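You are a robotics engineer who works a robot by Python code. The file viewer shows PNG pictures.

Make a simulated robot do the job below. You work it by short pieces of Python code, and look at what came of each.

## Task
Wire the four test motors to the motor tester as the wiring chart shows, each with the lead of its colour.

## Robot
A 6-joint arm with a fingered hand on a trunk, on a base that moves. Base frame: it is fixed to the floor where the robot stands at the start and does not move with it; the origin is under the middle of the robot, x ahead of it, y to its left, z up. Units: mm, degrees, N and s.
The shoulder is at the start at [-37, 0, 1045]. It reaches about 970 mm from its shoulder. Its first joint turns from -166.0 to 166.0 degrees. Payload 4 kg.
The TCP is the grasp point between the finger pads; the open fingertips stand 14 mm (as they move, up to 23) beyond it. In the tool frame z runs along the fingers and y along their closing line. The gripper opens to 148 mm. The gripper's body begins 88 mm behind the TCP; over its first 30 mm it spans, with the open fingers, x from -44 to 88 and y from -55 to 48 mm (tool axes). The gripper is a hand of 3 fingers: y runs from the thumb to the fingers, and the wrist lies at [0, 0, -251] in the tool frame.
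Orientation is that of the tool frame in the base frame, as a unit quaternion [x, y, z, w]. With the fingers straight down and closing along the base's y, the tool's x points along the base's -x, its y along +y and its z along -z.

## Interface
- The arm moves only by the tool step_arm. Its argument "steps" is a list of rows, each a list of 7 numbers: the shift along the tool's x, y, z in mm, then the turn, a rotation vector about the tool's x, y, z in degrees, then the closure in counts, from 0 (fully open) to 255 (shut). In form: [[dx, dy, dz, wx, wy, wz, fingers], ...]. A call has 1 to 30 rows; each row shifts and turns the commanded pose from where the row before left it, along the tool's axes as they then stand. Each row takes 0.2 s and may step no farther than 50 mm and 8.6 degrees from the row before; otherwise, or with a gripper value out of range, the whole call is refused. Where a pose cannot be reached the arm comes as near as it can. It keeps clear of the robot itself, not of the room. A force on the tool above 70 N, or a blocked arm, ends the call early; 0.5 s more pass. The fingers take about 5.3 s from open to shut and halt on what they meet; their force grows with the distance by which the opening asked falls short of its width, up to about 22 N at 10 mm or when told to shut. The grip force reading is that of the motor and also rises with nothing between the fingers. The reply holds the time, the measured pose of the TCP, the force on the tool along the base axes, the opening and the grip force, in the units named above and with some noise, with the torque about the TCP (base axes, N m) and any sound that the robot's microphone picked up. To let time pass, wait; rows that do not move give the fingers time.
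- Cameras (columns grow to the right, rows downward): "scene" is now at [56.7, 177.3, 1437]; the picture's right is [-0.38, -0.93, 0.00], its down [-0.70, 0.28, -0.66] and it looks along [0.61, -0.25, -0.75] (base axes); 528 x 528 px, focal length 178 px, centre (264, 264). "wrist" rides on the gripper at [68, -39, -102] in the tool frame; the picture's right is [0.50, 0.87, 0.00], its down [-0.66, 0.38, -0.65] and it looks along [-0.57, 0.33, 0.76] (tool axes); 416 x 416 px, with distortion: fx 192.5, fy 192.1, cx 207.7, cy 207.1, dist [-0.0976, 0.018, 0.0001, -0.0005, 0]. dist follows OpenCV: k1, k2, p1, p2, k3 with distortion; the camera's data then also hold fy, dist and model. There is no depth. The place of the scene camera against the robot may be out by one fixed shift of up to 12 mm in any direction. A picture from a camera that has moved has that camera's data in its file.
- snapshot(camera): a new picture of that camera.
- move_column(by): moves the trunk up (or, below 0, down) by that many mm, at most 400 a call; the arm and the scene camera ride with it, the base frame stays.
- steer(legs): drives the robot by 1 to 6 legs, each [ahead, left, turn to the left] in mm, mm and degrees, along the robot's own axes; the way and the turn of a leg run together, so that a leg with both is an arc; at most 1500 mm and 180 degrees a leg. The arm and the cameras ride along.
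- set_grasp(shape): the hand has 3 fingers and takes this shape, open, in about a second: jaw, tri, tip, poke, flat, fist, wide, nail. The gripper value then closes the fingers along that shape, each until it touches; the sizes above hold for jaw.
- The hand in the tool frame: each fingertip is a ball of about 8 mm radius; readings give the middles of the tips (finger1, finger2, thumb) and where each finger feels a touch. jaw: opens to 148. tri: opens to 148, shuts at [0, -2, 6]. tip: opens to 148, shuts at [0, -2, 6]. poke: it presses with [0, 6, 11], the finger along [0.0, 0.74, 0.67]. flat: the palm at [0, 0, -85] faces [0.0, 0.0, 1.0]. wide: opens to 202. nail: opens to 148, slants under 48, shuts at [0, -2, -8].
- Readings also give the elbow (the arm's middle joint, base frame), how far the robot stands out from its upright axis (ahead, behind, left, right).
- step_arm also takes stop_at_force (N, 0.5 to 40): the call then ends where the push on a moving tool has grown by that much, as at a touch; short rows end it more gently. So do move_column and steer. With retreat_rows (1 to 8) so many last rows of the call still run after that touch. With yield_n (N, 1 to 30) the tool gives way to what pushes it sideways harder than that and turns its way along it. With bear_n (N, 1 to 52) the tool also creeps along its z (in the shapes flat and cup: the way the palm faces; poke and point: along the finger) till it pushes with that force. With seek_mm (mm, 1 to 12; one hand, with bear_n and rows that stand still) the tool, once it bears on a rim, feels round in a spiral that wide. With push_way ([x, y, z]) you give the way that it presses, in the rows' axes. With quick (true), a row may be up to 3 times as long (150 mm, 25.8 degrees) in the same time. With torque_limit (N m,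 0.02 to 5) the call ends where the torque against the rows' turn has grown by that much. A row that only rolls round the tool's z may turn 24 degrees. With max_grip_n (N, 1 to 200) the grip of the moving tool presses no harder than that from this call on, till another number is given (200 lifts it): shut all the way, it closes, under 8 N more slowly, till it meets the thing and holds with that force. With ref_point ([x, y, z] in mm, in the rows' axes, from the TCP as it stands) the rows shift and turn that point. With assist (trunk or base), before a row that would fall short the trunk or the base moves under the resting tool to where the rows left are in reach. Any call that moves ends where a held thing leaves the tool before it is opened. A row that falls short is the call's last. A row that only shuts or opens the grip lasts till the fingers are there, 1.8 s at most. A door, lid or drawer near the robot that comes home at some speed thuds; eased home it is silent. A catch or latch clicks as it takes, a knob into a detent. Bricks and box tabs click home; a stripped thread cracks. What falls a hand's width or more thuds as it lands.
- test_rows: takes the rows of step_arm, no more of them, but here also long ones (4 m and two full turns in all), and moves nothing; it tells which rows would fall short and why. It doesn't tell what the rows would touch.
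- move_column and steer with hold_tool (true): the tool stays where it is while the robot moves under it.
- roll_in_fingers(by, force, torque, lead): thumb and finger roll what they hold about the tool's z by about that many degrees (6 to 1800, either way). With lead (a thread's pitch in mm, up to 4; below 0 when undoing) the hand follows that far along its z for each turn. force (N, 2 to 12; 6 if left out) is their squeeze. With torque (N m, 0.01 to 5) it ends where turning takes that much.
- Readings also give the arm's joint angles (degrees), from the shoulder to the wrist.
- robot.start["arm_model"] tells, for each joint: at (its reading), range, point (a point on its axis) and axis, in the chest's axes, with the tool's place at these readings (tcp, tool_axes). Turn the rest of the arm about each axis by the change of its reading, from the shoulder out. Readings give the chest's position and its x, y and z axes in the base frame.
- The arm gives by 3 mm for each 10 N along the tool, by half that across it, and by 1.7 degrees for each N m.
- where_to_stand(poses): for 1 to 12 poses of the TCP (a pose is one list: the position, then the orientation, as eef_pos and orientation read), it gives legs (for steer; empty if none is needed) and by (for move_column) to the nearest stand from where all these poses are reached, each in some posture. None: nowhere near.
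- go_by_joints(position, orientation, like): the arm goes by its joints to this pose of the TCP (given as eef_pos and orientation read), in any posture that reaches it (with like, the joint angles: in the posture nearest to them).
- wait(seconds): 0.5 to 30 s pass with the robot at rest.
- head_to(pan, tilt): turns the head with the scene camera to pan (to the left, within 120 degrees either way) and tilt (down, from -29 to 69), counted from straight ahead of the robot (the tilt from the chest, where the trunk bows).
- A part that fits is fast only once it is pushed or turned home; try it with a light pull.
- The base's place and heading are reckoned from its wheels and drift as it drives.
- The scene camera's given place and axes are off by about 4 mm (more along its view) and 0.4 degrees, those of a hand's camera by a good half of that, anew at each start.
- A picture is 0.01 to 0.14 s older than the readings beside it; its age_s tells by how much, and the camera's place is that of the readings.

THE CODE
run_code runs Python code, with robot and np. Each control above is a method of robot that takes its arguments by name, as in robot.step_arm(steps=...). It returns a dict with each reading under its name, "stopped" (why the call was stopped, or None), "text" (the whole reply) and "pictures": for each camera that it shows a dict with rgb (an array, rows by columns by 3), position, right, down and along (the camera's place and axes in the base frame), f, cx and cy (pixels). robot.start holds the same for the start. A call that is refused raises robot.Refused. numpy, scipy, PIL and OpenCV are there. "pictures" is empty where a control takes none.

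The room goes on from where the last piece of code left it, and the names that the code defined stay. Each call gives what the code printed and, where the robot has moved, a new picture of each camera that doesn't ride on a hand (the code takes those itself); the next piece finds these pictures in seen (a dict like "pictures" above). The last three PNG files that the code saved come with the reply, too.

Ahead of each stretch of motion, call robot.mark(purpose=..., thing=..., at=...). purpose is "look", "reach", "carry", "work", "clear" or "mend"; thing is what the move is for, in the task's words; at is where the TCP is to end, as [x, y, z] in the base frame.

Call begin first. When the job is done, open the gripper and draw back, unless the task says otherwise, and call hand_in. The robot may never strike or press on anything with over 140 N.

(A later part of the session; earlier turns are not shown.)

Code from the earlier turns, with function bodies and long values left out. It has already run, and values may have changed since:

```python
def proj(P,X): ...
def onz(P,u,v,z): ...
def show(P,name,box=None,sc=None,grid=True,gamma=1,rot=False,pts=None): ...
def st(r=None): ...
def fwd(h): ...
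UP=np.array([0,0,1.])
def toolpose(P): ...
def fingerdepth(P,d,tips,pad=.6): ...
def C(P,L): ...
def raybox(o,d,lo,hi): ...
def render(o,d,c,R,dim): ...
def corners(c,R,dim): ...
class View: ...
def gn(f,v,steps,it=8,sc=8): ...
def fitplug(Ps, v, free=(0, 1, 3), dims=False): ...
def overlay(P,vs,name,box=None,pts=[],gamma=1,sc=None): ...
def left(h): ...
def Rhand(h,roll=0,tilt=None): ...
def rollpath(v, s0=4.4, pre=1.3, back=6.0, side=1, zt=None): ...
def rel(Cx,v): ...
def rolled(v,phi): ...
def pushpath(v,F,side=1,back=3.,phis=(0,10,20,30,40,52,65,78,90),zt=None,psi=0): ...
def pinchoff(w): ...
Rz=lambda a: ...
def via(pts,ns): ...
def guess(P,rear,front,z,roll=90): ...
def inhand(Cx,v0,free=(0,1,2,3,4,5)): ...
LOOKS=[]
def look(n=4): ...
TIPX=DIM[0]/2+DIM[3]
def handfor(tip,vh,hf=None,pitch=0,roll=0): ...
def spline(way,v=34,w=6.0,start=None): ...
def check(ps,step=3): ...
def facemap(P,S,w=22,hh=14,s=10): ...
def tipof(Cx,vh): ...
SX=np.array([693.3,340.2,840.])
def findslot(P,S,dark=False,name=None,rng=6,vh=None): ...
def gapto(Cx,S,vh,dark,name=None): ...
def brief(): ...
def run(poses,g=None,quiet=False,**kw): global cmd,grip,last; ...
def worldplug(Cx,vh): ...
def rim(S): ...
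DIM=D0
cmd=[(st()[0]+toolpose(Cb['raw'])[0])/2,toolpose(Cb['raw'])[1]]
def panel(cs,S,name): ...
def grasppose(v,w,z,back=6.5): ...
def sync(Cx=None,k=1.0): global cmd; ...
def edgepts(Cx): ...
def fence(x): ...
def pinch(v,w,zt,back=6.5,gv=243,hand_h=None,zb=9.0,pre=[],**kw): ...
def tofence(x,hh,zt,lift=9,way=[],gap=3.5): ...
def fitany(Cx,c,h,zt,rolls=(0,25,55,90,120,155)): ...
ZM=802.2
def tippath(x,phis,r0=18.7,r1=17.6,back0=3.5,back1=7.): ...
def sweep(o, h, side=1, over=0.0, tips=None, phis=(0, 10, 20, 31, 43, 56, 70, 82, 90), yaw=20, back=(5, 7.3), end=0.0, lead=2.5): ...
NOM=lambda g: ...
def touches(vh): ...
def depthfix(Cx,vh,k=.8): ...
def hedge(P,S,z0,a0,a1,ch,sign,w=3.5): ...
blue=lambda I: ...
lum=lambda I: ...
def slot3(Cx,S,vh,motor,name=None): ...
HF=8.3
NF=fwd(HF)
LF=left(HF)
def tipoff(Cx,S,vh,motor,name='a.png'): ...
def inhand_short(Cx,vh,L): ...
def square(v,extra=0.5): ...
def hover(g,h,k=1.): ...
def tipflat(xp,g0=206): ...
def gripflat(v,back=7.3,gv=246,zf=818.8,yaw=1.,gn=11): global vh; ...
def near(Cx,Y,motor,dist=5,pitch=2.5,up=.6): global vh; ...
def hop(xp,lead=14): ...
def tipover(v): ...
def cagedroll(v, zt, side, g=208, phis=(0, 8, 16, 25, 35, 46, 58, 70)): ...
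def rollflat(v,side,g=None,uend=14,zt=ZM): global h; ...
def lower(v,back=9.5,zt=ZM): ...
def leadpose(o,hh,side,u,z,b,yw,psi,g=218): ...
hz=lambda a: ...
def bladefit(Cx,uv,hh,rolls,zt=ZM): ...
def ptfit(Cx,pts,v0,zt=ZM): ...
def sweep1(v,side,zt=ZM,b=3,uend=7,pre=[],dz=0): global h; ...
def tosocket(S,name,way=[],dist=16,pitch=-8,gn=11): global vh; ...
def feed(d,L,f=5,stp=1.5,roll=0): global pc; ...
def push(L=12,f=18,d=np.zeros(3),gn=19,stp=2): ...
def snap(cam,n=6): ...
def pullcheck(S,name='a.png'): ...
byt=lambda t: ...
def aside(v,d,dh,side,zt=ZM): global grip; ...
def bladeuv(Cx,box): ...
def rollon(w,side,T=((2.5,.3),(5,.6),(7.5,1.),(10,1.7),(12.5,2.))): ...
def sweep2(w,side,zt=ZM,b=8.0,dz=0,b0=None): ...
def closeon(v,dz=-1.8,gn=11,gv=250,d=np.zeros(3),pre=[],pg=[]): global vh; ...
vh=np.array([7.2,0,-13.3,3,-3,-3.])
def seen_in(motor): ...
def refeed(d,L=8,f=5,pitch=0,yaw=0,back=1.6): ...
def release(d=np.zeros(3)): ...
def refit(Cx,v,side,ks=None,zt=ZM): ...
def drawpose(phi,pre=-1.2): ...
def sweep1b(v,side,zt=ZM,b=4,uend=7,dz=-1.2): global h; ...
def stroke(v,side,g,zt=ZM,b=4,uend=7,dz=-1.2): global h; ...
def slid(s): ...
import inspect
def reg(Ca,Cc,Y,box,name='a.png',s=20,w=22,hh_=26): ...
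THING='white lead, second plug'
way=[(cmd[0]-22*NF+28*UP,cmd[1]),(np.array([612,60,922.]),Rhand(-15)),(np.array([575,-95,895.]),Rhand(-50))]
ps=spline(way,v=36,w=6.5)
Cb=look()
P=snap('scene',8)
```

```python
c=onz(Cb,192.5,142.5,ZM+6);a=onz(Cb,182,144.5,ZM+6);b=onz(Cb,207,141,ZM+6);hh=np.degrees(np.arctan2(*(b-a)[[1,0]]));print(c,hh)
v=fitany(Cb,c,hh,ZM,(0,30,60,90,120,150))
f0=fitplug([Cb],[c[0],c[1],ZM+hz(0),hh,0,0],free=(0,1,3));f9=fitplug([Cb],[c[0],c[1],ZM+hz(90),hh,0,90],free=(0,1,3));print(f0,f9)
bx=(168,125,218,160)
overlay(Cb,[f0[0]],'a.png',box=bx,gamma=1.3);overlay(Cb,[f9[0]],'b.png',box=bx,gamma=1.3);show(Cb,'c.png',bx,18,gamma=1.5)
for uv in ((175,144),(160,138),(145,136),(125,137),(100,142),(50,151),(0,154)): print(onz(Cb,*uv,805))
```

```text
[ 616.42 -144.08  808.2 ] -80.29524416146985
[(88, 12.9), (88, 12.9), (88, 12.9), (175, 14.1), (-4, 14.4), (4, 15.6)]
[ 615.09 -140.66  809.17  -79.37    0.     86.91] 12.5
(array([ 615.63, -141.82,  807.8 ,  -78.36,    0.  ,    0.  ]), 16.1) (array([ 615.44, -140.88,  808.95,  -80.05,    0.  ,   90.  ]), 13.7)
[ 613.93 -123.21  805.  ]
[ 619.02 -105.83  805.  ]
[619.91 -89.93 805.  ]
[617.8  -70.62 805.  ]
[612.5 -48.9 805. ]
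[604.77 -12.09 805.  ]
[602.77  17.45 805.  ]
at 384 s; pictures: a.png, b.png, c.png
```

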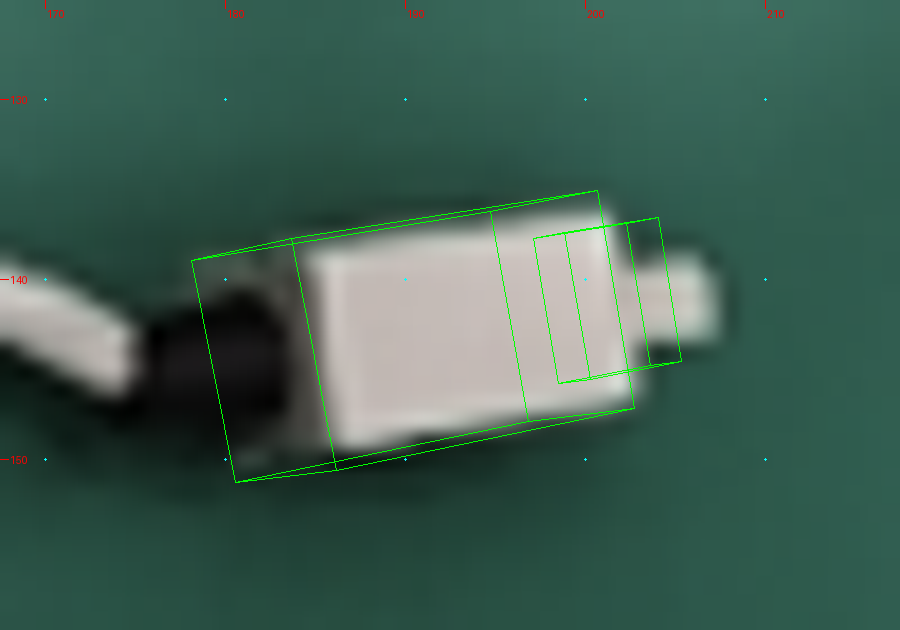

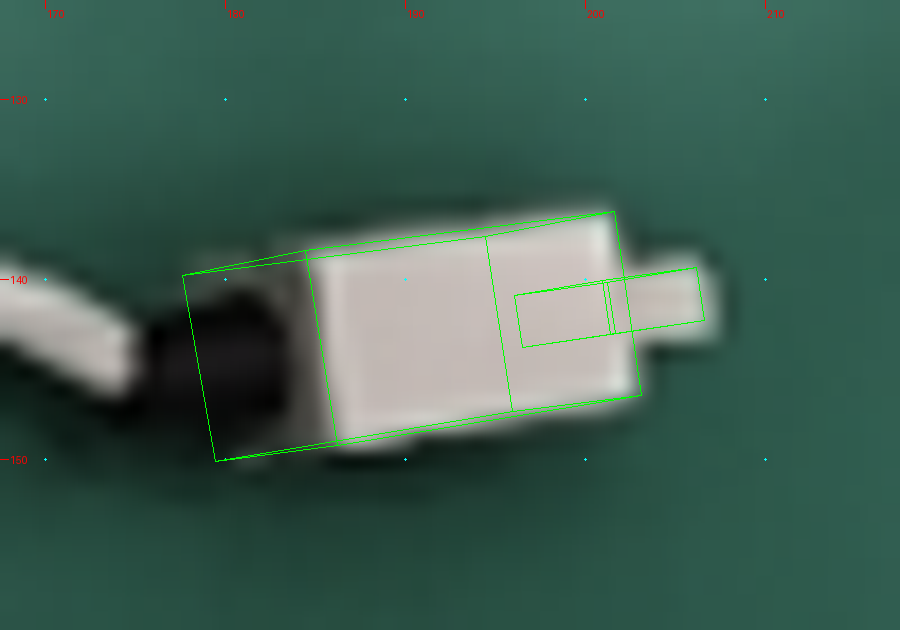

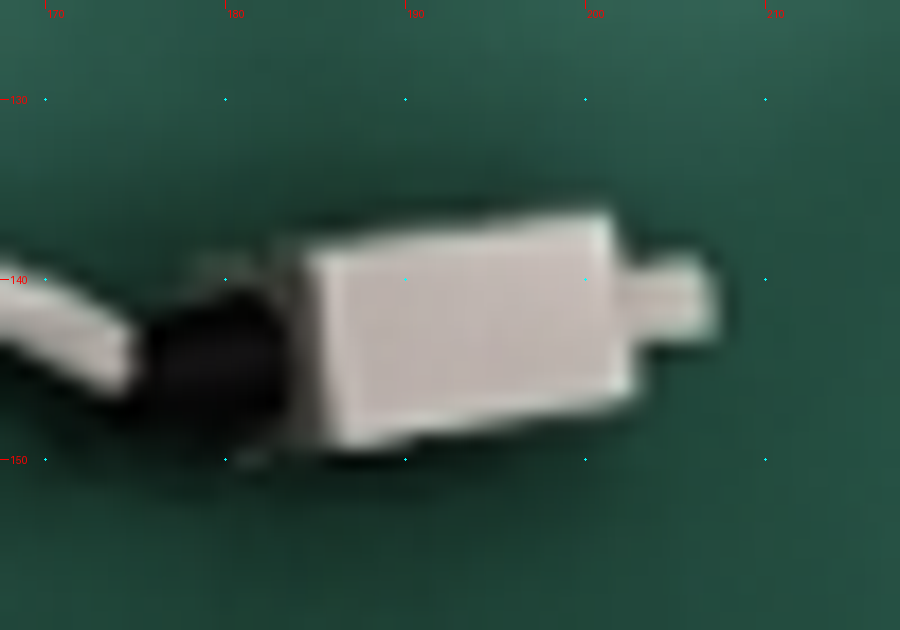

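```python
v=np.array([615.25,-140.8,ZM+hz(90),-79.7,0,90.]);side=1;h=hh=v[3];o=np.r_[v[:2],ZM]-side*5.6*left(hh)
hp=leadpose(o,hh,side,-27,26,3,20,0);ps=spline([hp],v=26,w=6.5);assert check(ps)
robot.mark(purpose='reach',thing=THING,at=hp[0].tolist())
run(ps,218); Cb=look(); sync()
v=fitany(Cb,v,hh,ZM,(90,80,100)); overlay(Cb,[v],'a.png',gamma=1.2); show(Cb,'b.png'); rel(Cb,v)
```

```text
n 10 min [-25.  19.  81.  98. -76.  20.   0.] max [-15.  45. 126. 133. -51.  26.   0.] maxstep [1. 3. 6. 5. 4. 1. 0.]
t 385.9 F fwd -0.6 left -0.4 up 0.3 grip 0.0 [[17.1, 9.0, 4.9], [-16.4, 9.4, 4.9], [0.3, -18.5, 6.4]] None
  at [ 649.3 -141.2  840.1] off plan [-2.15 -2.59  0.99] [-0.2   0.3  -0.23] q [-15.  45.   0.  81. 133. -76.  20.]
sync [-1.97 -2.68  1.55] [-0.19  0.28 -0.17]
[(93, 6.3), (92, 6.8), (93, 6.9)]
[ 617.79 -141.76  809.19  -89.5     0.     92.83] 6.9
f1 fwd 16.3 left 29.7 up 52.4
f2 fwd -5.7 left 16.2 up 30.9
th fwd 1.6 left 47.9 up 30.2
at 386 s; pictures: scene, a.png, b.png
```

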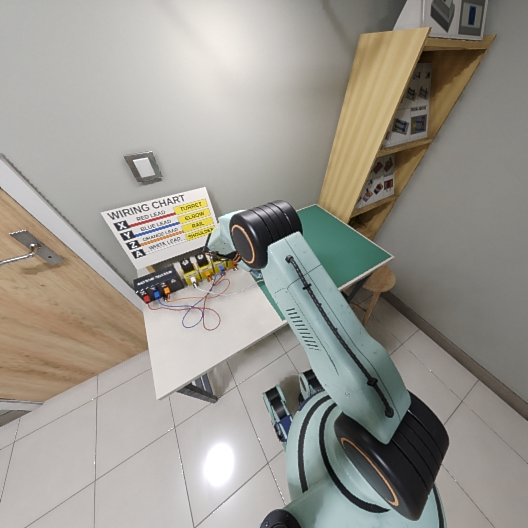

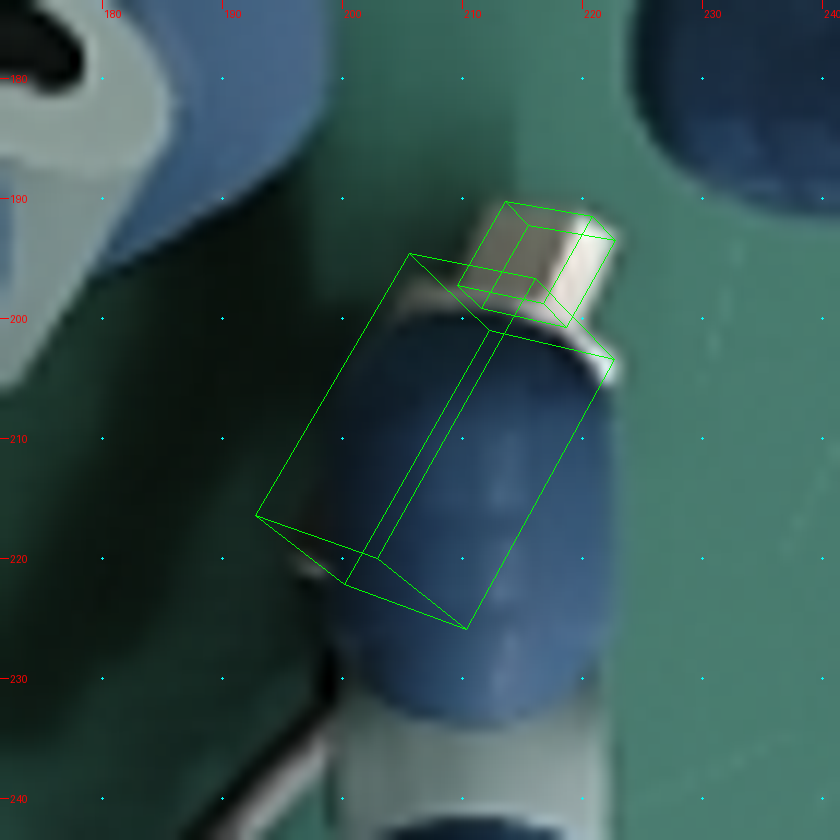

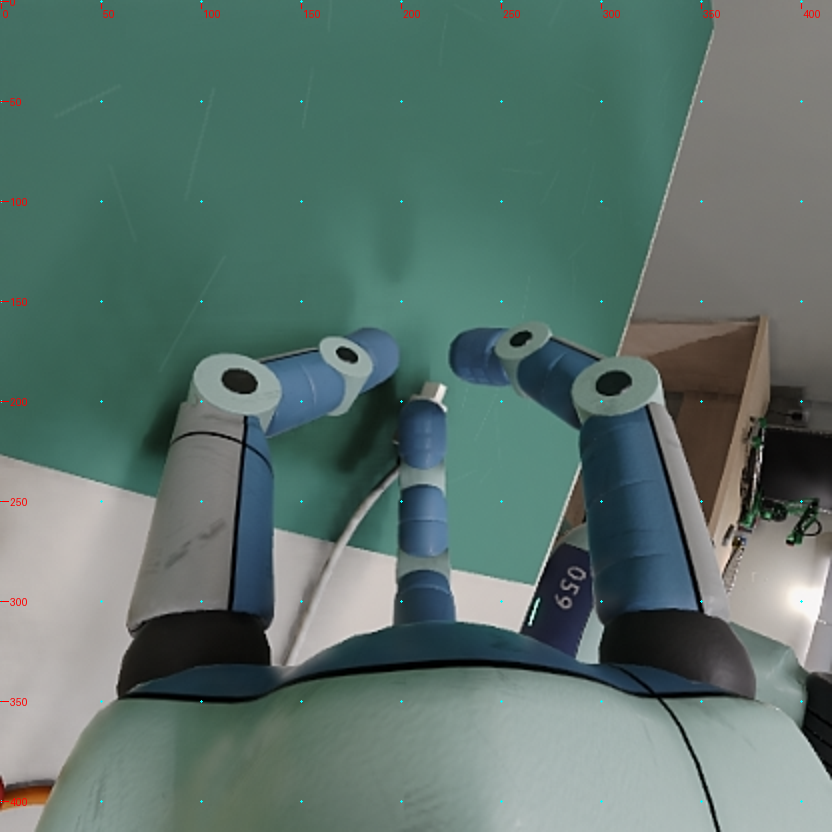

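```python
v1,e=fitplug([Cb],[615.5,-141.5,ZM+hz(90),-80,0,90],free=(0,1));print(v1,e)
v2,e=fitplug([Cb],v1,free=(0,1,3));print(v2,e)
overlay(Cb,[v1],'a.png',gamma=.8);rel(Cb,v1); print(toolpose(Cb['raw'])[0],st()[0],cmd[0])
```

```text
[ 614.95 -142.07  808.95  -80.      0.     90.  ] 6.0
[ 616.15 -141.89  808.95  -85.14    0.     90.  ] 6.3
f1 fwd 21.1 left 29.4 up 52.4
f2 fwd -2.7 left 19.8 up 30.9
th fwd 9.7 left 49.9 up 30.2
[ 649.64 -141.38  841.22] [ 649.3 -141.2  840.1] [ 649.47 -141.29  840.66]
at 386 s; pictures: a.png
```

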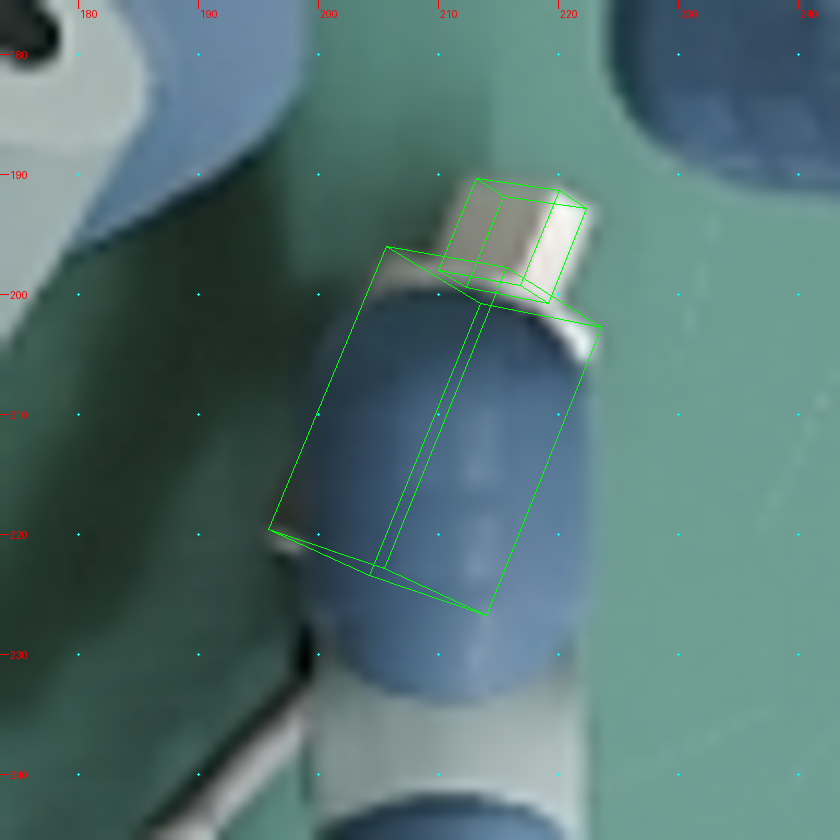

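```python
v=v1.copy();v[3]=-80.5
Cb,w=sweep1(v,1,dz=-1)
```

```text
n 11 min [-16.  45.  79. 132. -81.   5.   0.] max [-15.  48.  85. 135. -75.  22.   0.] maxstep [0. 1. 3. 1. 2. 4. 0.]
t 388.4 F fwd -0.3 left 1.3 up 0.7 grip 0.1 [[17.1, 9.0, 4.9], [-15.5, 8.8, 5.3], [0.3, -18.5, 6.4]] [None, [-16.5, 4.6, 13.5], None]
  at [ 620.4 -141.3  828. ] off plan [-0.36  0.94 -0.21] [-0.19 -0.16 -0.03] q [-16.  46.   0.  85. 132. -78.   5.]
[(-34, -121, 7.8), (-72, 9, 12.1), (-73, 8, 12.2), (-70, 8, 12.3), (-72, 7, 12.3), (-71, 6, 12.3), (-76, -3, 13.7), (-96, -7, 13.8), (-79, 0, 14.3), (-76, -16, 15.6), (-73, -99, 15.8), (-72, -35, 17.1)]
[ 585.8  -157.67  810.87  -33.67    0.   -123.49] 6.0
f1 fwd 32.6 left 22.7 up 38.2
f2 fwd 4.6 left 24.8 up 21.7
th fwd 29.7 left 41.2 up 11.9
at 388 s; pictures: scene, b.png, a.png
```

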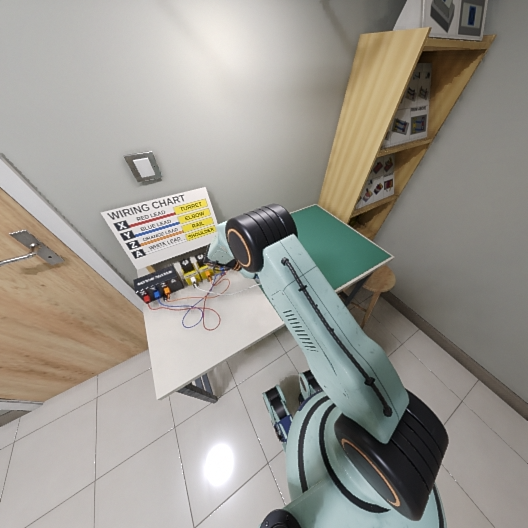

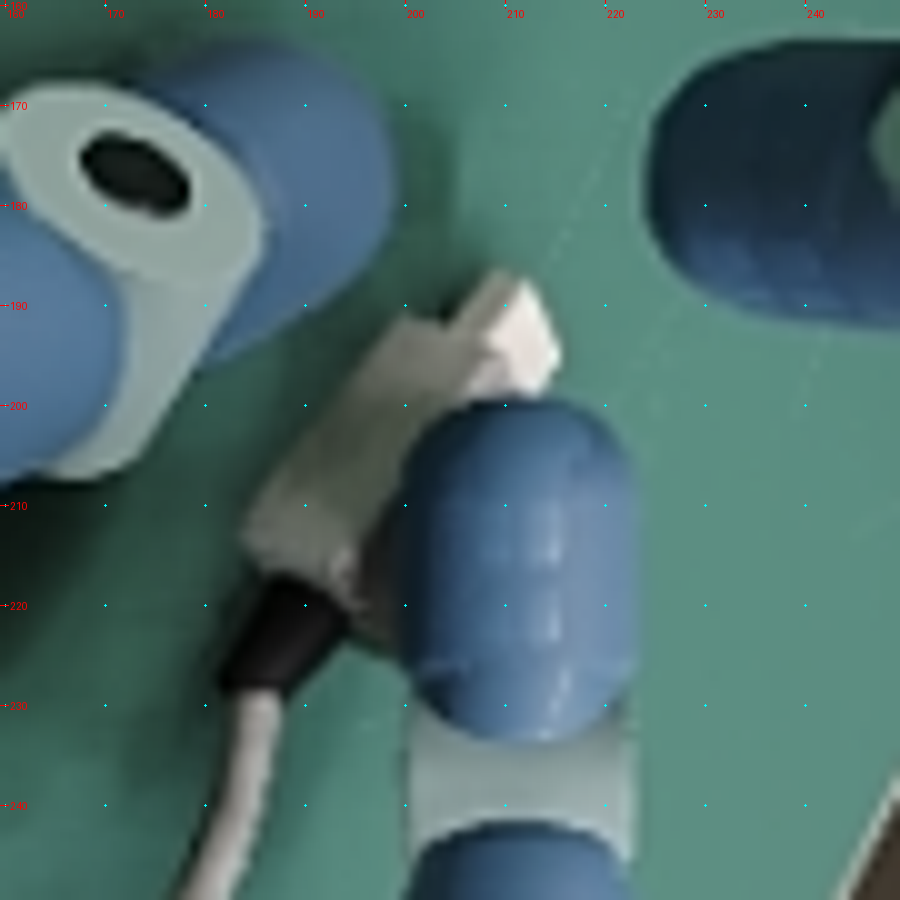

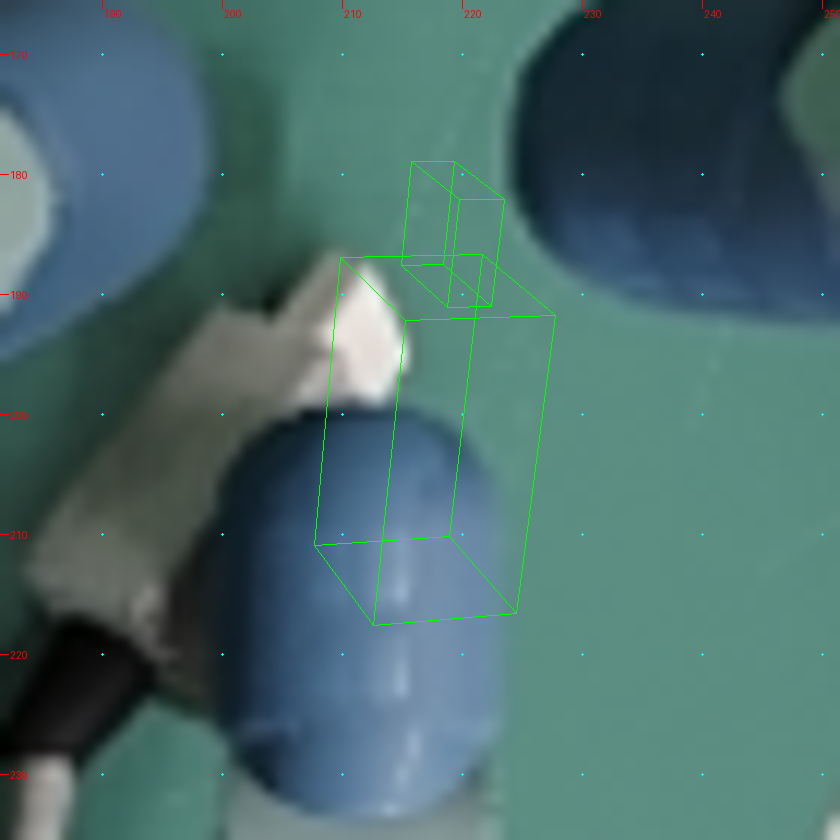

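```python
c=onz(Cb,199,208,ZM+5.6);print(c)
fs=[fitplug([Cb],[c[0],c[1],ZM+hz(a),H_,0,a],free=(0,1,3,5)) for a in (-15,0,10) for H_ in (-74,-82)]
for f in fs: print(f)
w,e=min(fs,key=lambda f:f[1]); overlay(Cb,[w],'a.png',gamma=.8); rel(Cb,w)
```

```text
[ 596.95 -139.8   807.8 ]
(array([ 598.63, -138.73,  809.36,  -88.23,    0.  ,    4.13]), 11.2)
(array([ 598.07, -138.71,  809.36,  -90.71,    0.  ,    6.  ]), 10.9)
(array([ 596.63, -139.58,  807.8 ,  -87.43,    0.  ,    6.21]), 11.2)
(array([ 596.12, -139.8 ,  807.8 ,  -90.06,    0.  ,    7.29]), 11.0)
(array([ 598.02, -139.06,  808.89,  -87.79,    0.  ,    6.93]), 11.1)
(array([ 597.42, -139.1 ,  808.89,  -90.52,    0.  ,    6.9 ]), 10.9)
f1 fwd 17.7 left 27.7 up 38.2
f2 fwd 0.8 left 5.3 up 21.7
th fwd 0.7 left 35.3 up 11.9
at 388 s; pictures: a.png
```

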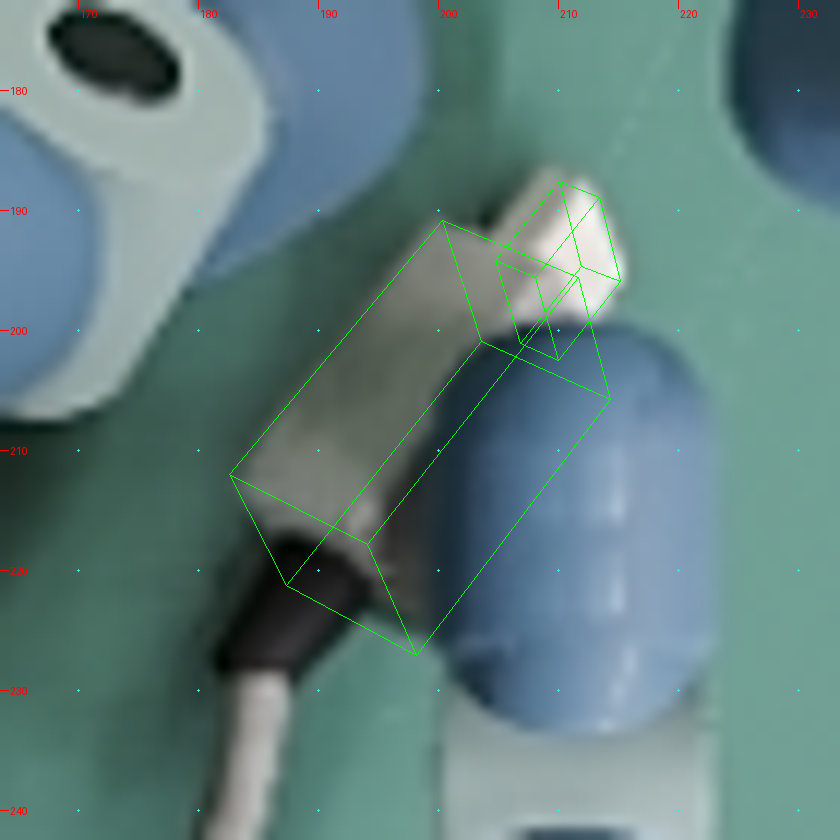

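```python
w=np.array([597.2,-139.3,808.4,-89.5,0,5.]);w2=w.copy();w2[3]=-91
robot.mark(purpose='reach',thing=THING,at=grasppose(w,13.5,ZM+9,back=7.5)[0].tolist())
Cb,w=sweep2(w2,1,b0=3); show(Cb,'a.png',(165,135,255,225),10,gamma=1.3)
```

```text
n 7 min [-18.  38.  77. 126. -86.   1.   0.] max [-15.  49. 100. 139. -66.  28.   0.] maxstep [1. 2. 5. 4. 5. 8. 0.]
Traceback (most recent call last):
  File "code202", line 4, in <module>
    Cb,w=sweep2(w2,1,b0=3); show(Cb,'a.png',(165,135,255,225),10,gamma=1.3)
         ~~~~~~^^^^^^^^^^^
  File "code140", line 5, in sweep2
    assert check(ps);run(ps,[t[-1] for t in T])
                     ~~~^^^^^^^^^^^^^^^^^^^^^^^
  File "code49", line 6, in run
    last=robot.step_arm(steps=rows_for(poses,gs),**kw);grip=gs[-1];p,R=st()
Refused: row 1 steps farther than a row can; nothing moved
at 388 s; pictures: scene
```

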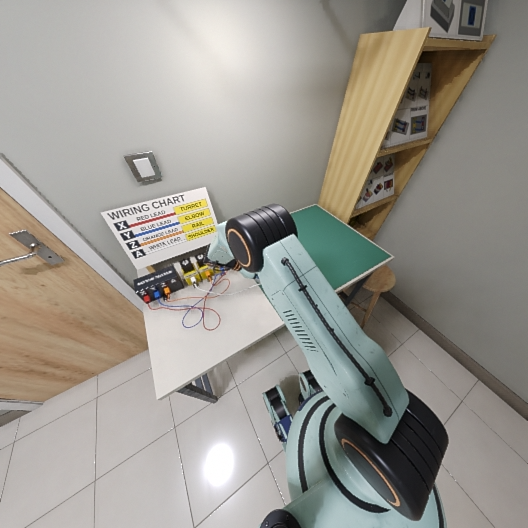

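```python
side=1;hh=-91.;o=np.r_[w[:2],ZM];off=toolpose(Cb['raw'])[0]-cmd[0];off[2]=.3*(off[2]+st()[0][2]-cmd[0][2]);print(off)
T=((-2,21.5,1.5,0,-19,224),(2.5,22,4,1,-21,224),(7.5,22,6.5,1,-22,224),(12,21.8,8,0,-22,224),(15.5,20.2,8,0,-18.5,218),(17.3,16.5,8,0,-12.5,218),(17.4,12.8,8,0,-6,218),(16.8,9.6,8,0,0,218))
ps=[leadpose(o-off,hh,side,*t) for t in T];print(np.round([p for p,R in ps],1),cmd[0]);assert check(ps)
run(ps,[t[-1] for t in T])
Cb=look();w=fitany(Cb,w,hh,ZM,(0,30,90,150));overlay(Cb,[w],'b.png',box=(165,135,255,225),gamma=1);rel(Cb,w);show(Cb,'a.png')
```

```text
[ 0.34  1.41 -0.39]
[[ 616.1 -140.8  829. ]
 [ 611.8 -138.5  828.9]
 [ 606.9 -135.9  828.6]
 [ 602.5 -134.1  828.4]
 [ 600.3 -134.6  828. ]
 [ 597.9 -134.6  826.2]
 [ 596.8 -134.6  824.5]
 [ 596.4 -134.6  823.1]] [ 620.76 -142.24  828.21]
n 8 min [-18.  38.  81. 126. -82.   0.   0.] max [-15.  47. 100. 137. -66.  28.   0.] maxstep [1. 2. 5. 4. 5. 8. 0.]
t 390.4 F fwd 0.1 left -0.5 up -0.6 grip 0.0 [[15.6, 9.0, 6.0], [-16.0, 8.4, 6.5], [0.3, -18.5, 6.4]] None
  at [ 595.9 -133.7  823.3] off plan [-0.5   0.88  0.2 ] [-0.01  0.05 -0.35] q [-18.  39.   0.  99. 126. -66.  28.]
[(-10, 14.0), (-18, 14.4), (165, 14.4), (89, 18.9)]
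[ 596.66 -140.64  808.92  -85.22    0.    -16.1 ] 14.2
f1 fwd 9.4 left 0.2 up 32.6
f2 fwd -10.3 left -13.2 up 11.8
th fwd -6.7 left 18.0 up 12.3
at 390 s; pictures: scene, b.png, a.png
```

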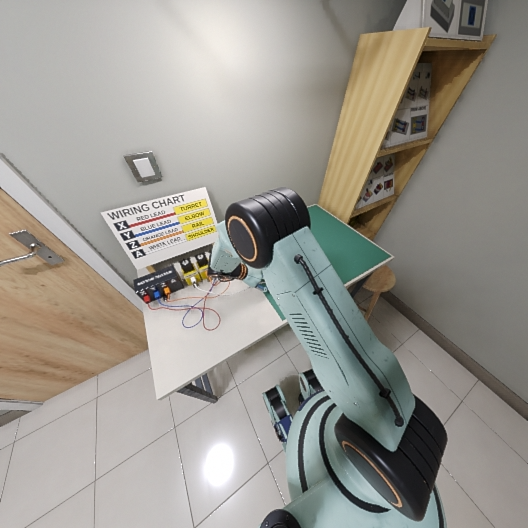

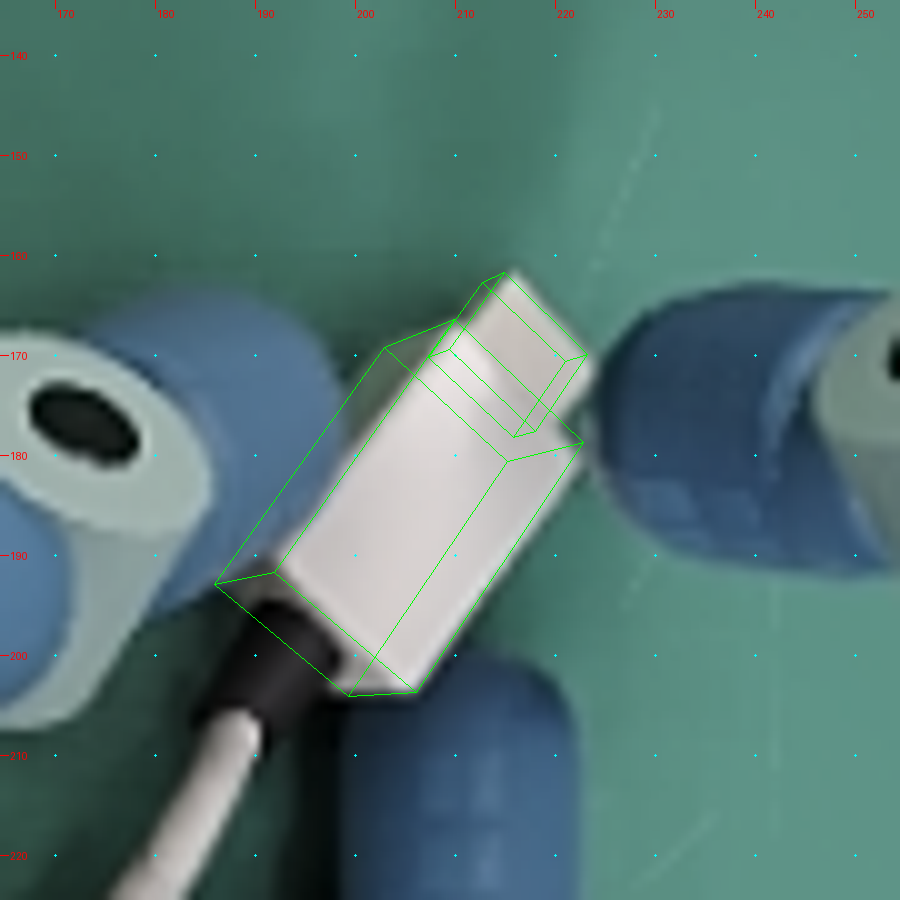

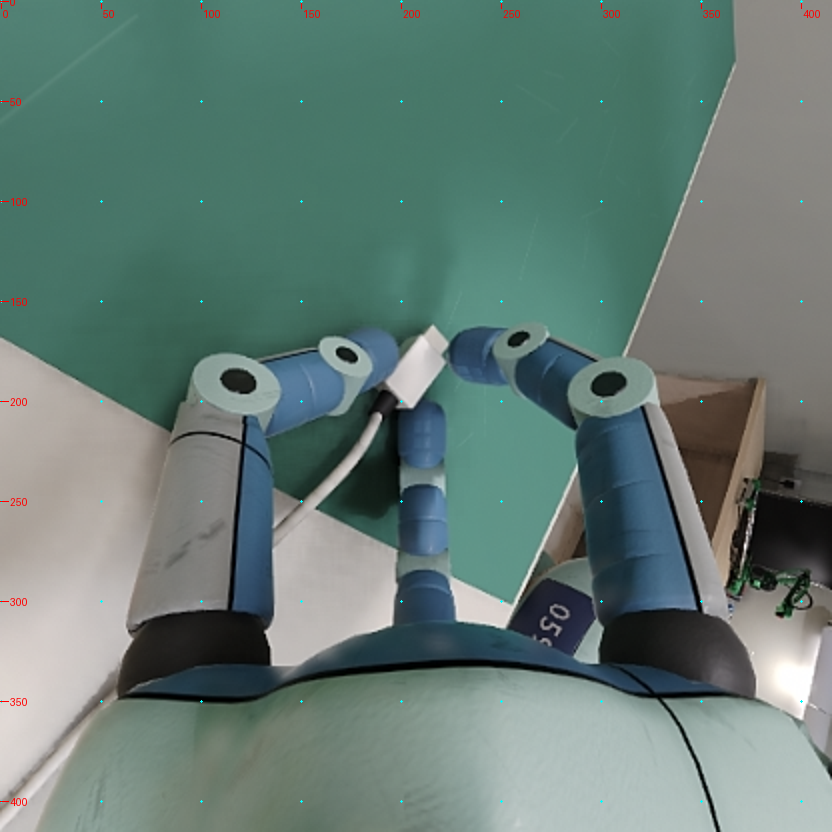

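```python
sync(Cb,k=.9)
dz=821.0-cmd[0][2]; print(dz)
Cb=closeon(w,dz=dz,d=-4.2*left(-86)+.2*fwd(-86))
```

```text
sync [0.51 1.01 0.2 ] [ 0.1   0.2  -0.23]
-2.2772173905398176
t 391.7 F fwd -0.2 left 0.7 up 1.2 grip 7.9 [[3.4, 1.6, 0.9], [-10.5, 8.4, 6.2], [-0.5, -13.9, 5.8]] [[-2.1, 6.1, 10.1], [-8.5, 4.2, 6.0], [-1.6, -9.0, 5.6]]
  at [ 592.5 -132.5  820.3] off plan [-0.18  1.66 -0.7 ] [-0.04  0.09 -0.26] q [-18.  39.   0. 100. 126. -66.  28.]
vh [  8.6   -0.9  -12.54   9.26   2.18  -9.05] 15.7
D 24.442790348076056
at 392 s; pictures: scene, a.png
```

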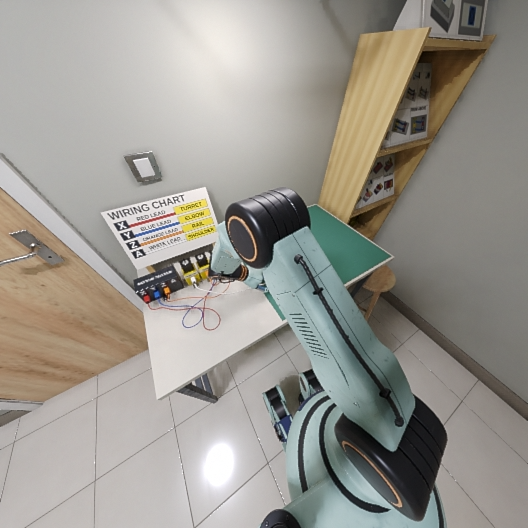

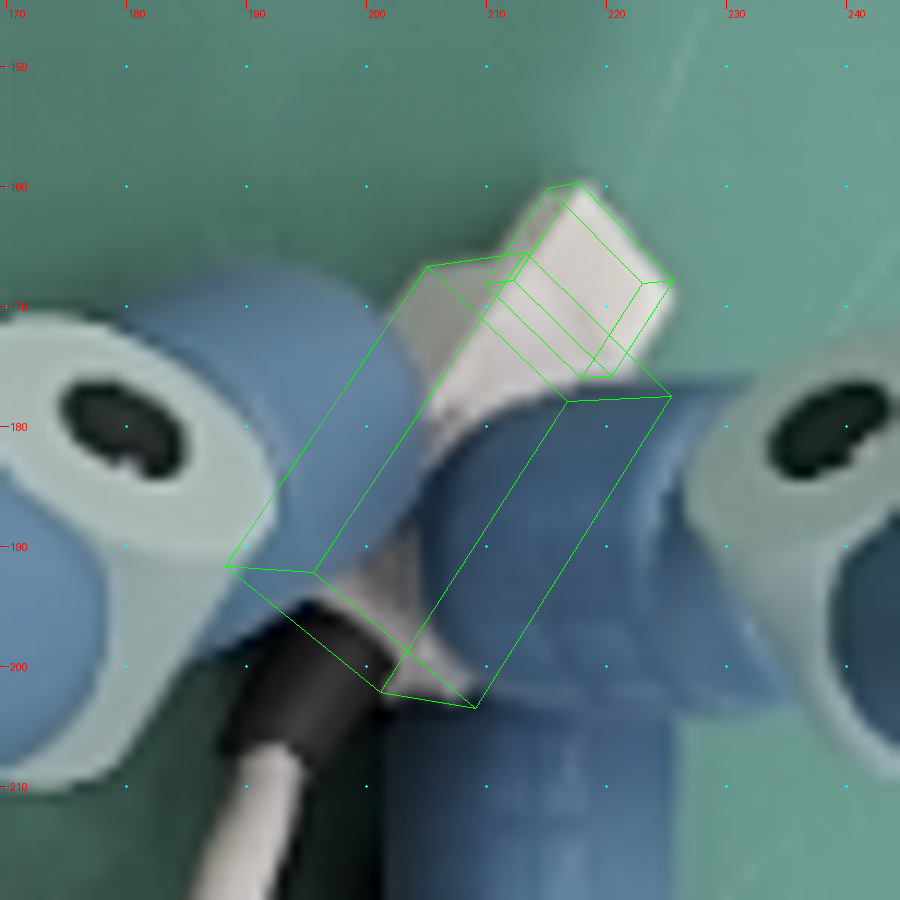

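```python
S=np.r_[(np.array(SX)-109.5*LF+1*NF)[:2],840.15];print(S)
for c in LOOKS[-13:]:
    uv=proj(c,S)
    if c['cmd'][0][1]>100:
        X,sc=findslot(c,S,False,None,rng=5,vh=vh);d=X-c['position'];print(np.round(uv),X,sc,X+d*(840.15-X[2])/d[2])
v_=vh.copy(); v_[4]=-4; v_[3]*=.7; v_[5]*=.5
h=HF
pe,Re=handfor(S-16*NF,v_); print(pe)
way=[(np.array([610,-55,875.]),Rhand(-58)),(np.array([622,110,900.]),Rhand(-10))]
ps=spline([(cmd[0]+16*UP+2*LF,cmd[1])]+way+[(pe-10*NF+3*UP-6*LF,Re),(pe,Re)],v=32,w=6.5)
print(len(ps),check(ps)); print(np.round([p for p,R in ps]))
```

```text
[710.1  231.99 840.15]
[176.  73.] [709.79 234.07 838.55] 0.94 [708.08 233.79 840.15]
[169.  81.] [709.94 233.08 838.35] 0.95 [708.11 232.82 840.15]
[161.  89.] [710.   232.68 837.85] 0.93 [707.89 232.41 840.15]
[154.  98.] [709.81 233.97 838.15] 0.94 [708.15 233.76 840.15]
[158.  94.] [709.79 234.07 836.35] 0.94 [706.5  233.62 840.15]
[156.  96.] [709.76 234.27 837.75] 0.94 [707.72 234.   840.15]
[149. 101.] [709.88 233.48 837.25] 0.94 [707.59 233.19 840.15]
[665.69 226.44 852.18]
n 22 min [-42.  21. 101.  60. -66.  19.   0.] max [-19.  37. 122. 126. -37.  30.   0.] maxstep [2. 4. 3. 5. 2. 3. 0.]
22 True
[[ 592. -134.  829.]
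 [ 592. -131.  840.]
 [ 594. -123.  849.]
 [ 597. -111.  857.]
 [ 601.  -96.  863.]
 [ 605.  -80.  868.]
 [ 609.  -63.  873.]
 [ 611.  -47.  877.]
 [ 612.  -30.  881.]
 [ 614.  -12.  885.]
 [ 615.    7.  889.]
 [ 616.   27.  893.]
 [ 617.   47.  896.]
 [ 618.   68.  898.]
 [ 620.   90.  900.]
 [ 622.  112.  900.]
 [ 627.  138.  894.]
 [ 635.  168.  881.]
 [ 644.  195.  867.]
 [ 654.  215.  857.]
 [ 662.  224.  853.]
 [ 666.  226.  852.]]
at 392 s; pictures: none, as the robot has not moved
```

```python
S=np.array([709.,233.,840.15]);h=HF; sync(k=.8)
Cb=tosocket(S,'A',way=way,pitch=-4)
Y,g=slot3(Cb,S,vh,False,'a.png')
```

```text
sync [-0.26  0.69 -0.99] [-0.1   0.26 -0.35]
n 22 min [-42.  21. 101.  60. -66.  19.   0.] max [-19.  38. 122. 126. -37.  30.   0.] maxstep [2. 4. 3. 5. 2. 3. 0.]
t 396.5 F fwd 0.4 left -0.6 up 0.1 grip 10.4 [[2.7, 1.1, 1.7], [-12.2, 7.0, 5.6], [0.1, -15.5, 5.8]] [[-1.5, 3.4, 10.7], [-10.1, 2.6, 5.9], [-2.7, -9.7, 5.9]]
  at [666.7 226.6 851.9] off plan [ 2.11 -0.85 -0.28] [-0.1   0.11 -0.41] q [-41.  35.   0. 108.  61. -37.  29.]
vh [  7.64   0.4  -12.54   4.46   0.17  -0.89] 17.6
score 0.82 bottom -38.91 depth by z -0.3 by scale [3.6] slot [710.78 232.27 837.92] | gap fwd 17.0 left -1.3 up -2.8 angles [5.58 3.97 3.73] off cmd [ 1.5   0.15 -0.81]
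at 397 s; pictures: scene, b.png, c.png, a.png
```

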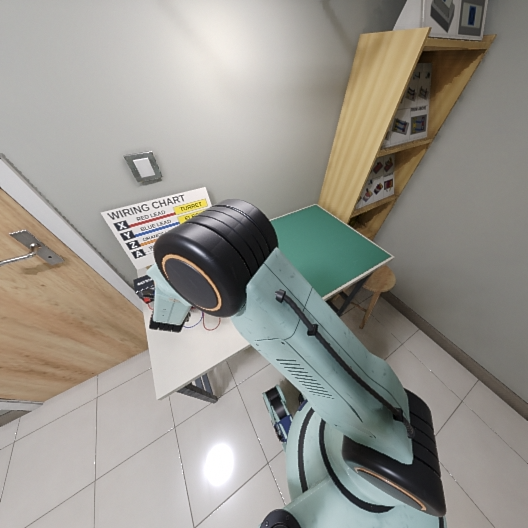

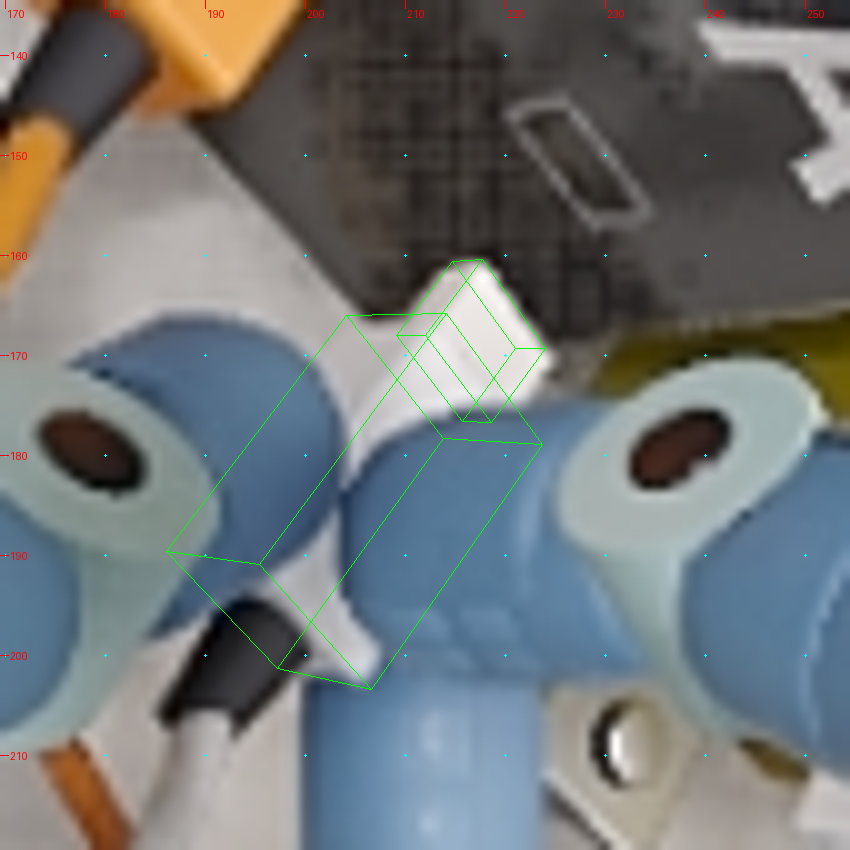

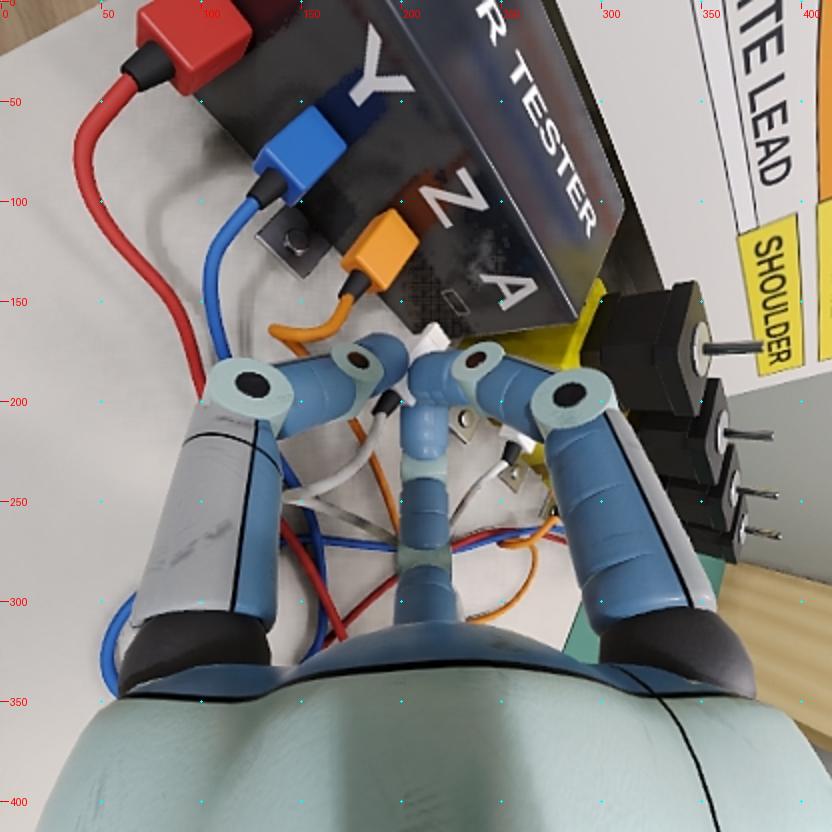

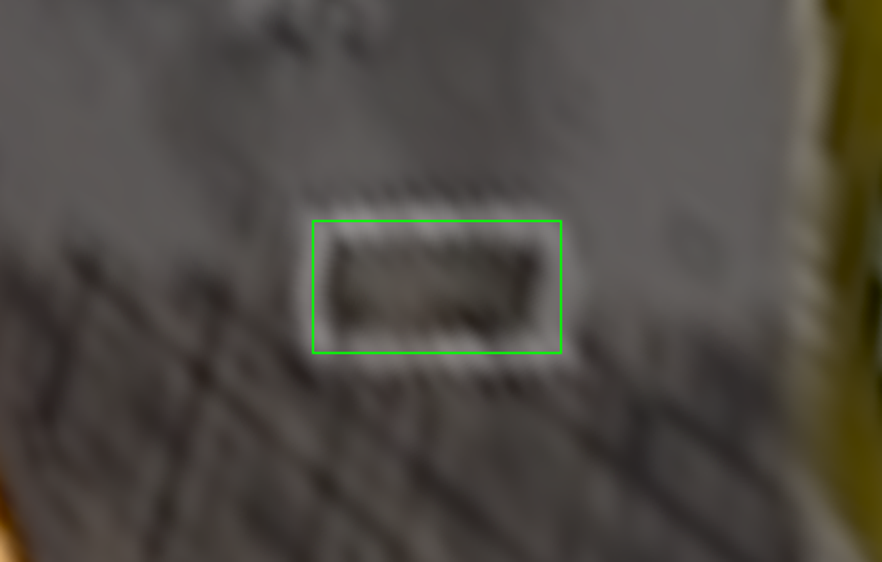

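```python
print(DIM,TIPX)
Cb=look(12)
show(Cb,'a.png',(180,140,240,220),13,gamma=1.5)
for v0 in ([8.6,-.9,-13,7,-2,-5],[8,0,-13,5,-4,-3],[8.3,0,-13,8,1,-7]):
    Q,v_,e=inhand(Cb,np.array(v0,float),free=(0,1,3,4,5));print(v_,e)
```

```text
[23.3 13.5 11.2  7.8  9.2  3.3] 19.45
[  7.91   0.12 -13.     4.79   0.66  -1.39] 17.0
[  7.92   0.13 -13.     4.7    0.5   -0.72] 17.0
[  7.92   0.12 -13.     4.7    0.46  -1.01] 17.0
at 397 s; pictures: a.png
```

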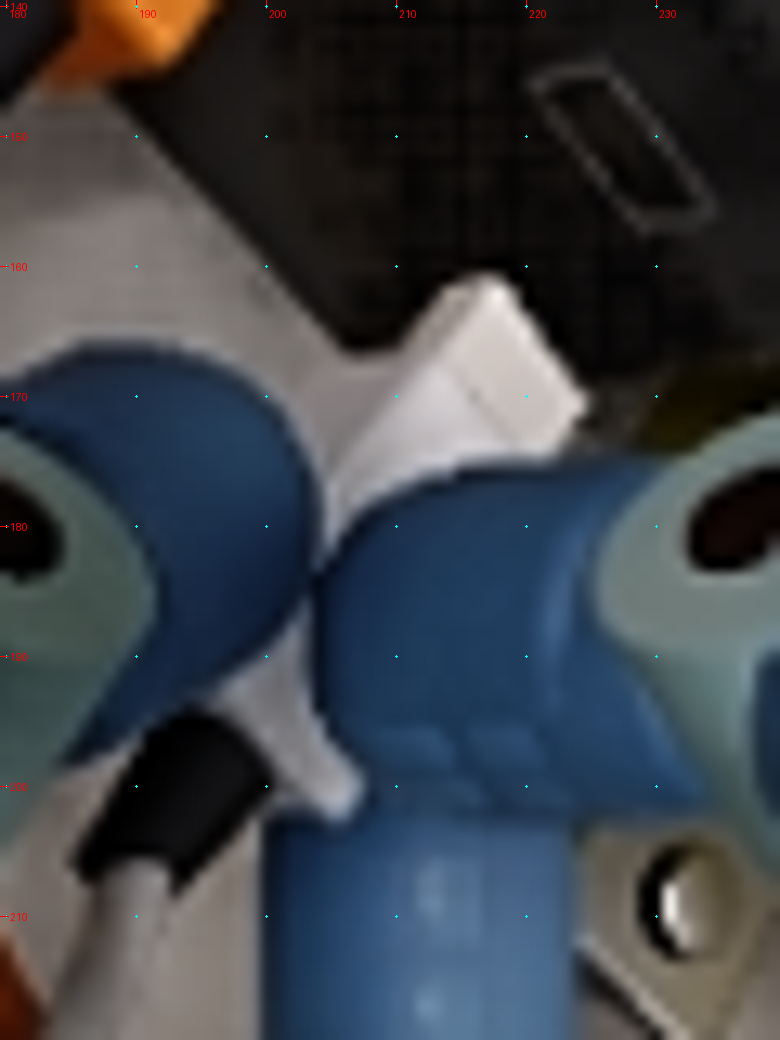

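```python
vh=np.array([7.95,0,-13,5.2,0,-3.5])
Y,g=slot3(Cb,S,vh,False,None); d_=Y-Cb['position']; Y=Y+d_*(839.5-Y[2])/d_[2]; print(Y)
Cb,Y2,g=near(Cb,Y,False,up=.5,pitch=2); d=tipoff(Cb,Y,vh,False,'c.png')
```

```text
score 0.82 bottom -38.92 depth by z -0.3 by scale [3.6] slot [710.77 232.27 837.93] | gap fwd 16.7 left -1.2 up -2.3 angles [6.33 3.86 1.07] off cmd [ 1.5   0.15 -0.81]
[709.3  233.03 839.5 ]
t 397.6 F fwd -0.8 left 0.1 up 0.7 grip 11.5 [[0.5, 1.0, 0.0], [-12.1, 7.8, 5.7], [0.4, -14.4, 5.9]] [[-4.9, 3.2, 8.1], [-10.3, 3.5, 6.3], [-2.1, -9.4, 5.6]]
  at [674.7 227.8 851.9] off plan [-0.62 -0.47 -0.97] [-0.3  -0.07 -0.44] q [-41.  36.   0. 106.  65. -34.  21.]
vh [  7.63  -0.03 -13.     2.75  -2.73  -5.78] 16.0
score 0.75 bottom -39.12 depth by z -1.0 by scale [2.7] slot [710.34 231.67 837.7 ] | gap fwd 7.7 left -0.1 up -0.4 angles [ 5.63 -0.87 -3.3 ] off cmd [ 0.06 -0.4  -1.71]
score 0.75 seen offset left 6.8 up 10.5 | per mm of gap: left 0.91 up 1.44 | reading gap 6.9 tip z 838.2 angles [ 5.62 -0.62 -3.33]
at 398 s; pictures: scene, b.png, a.png, c.png
```

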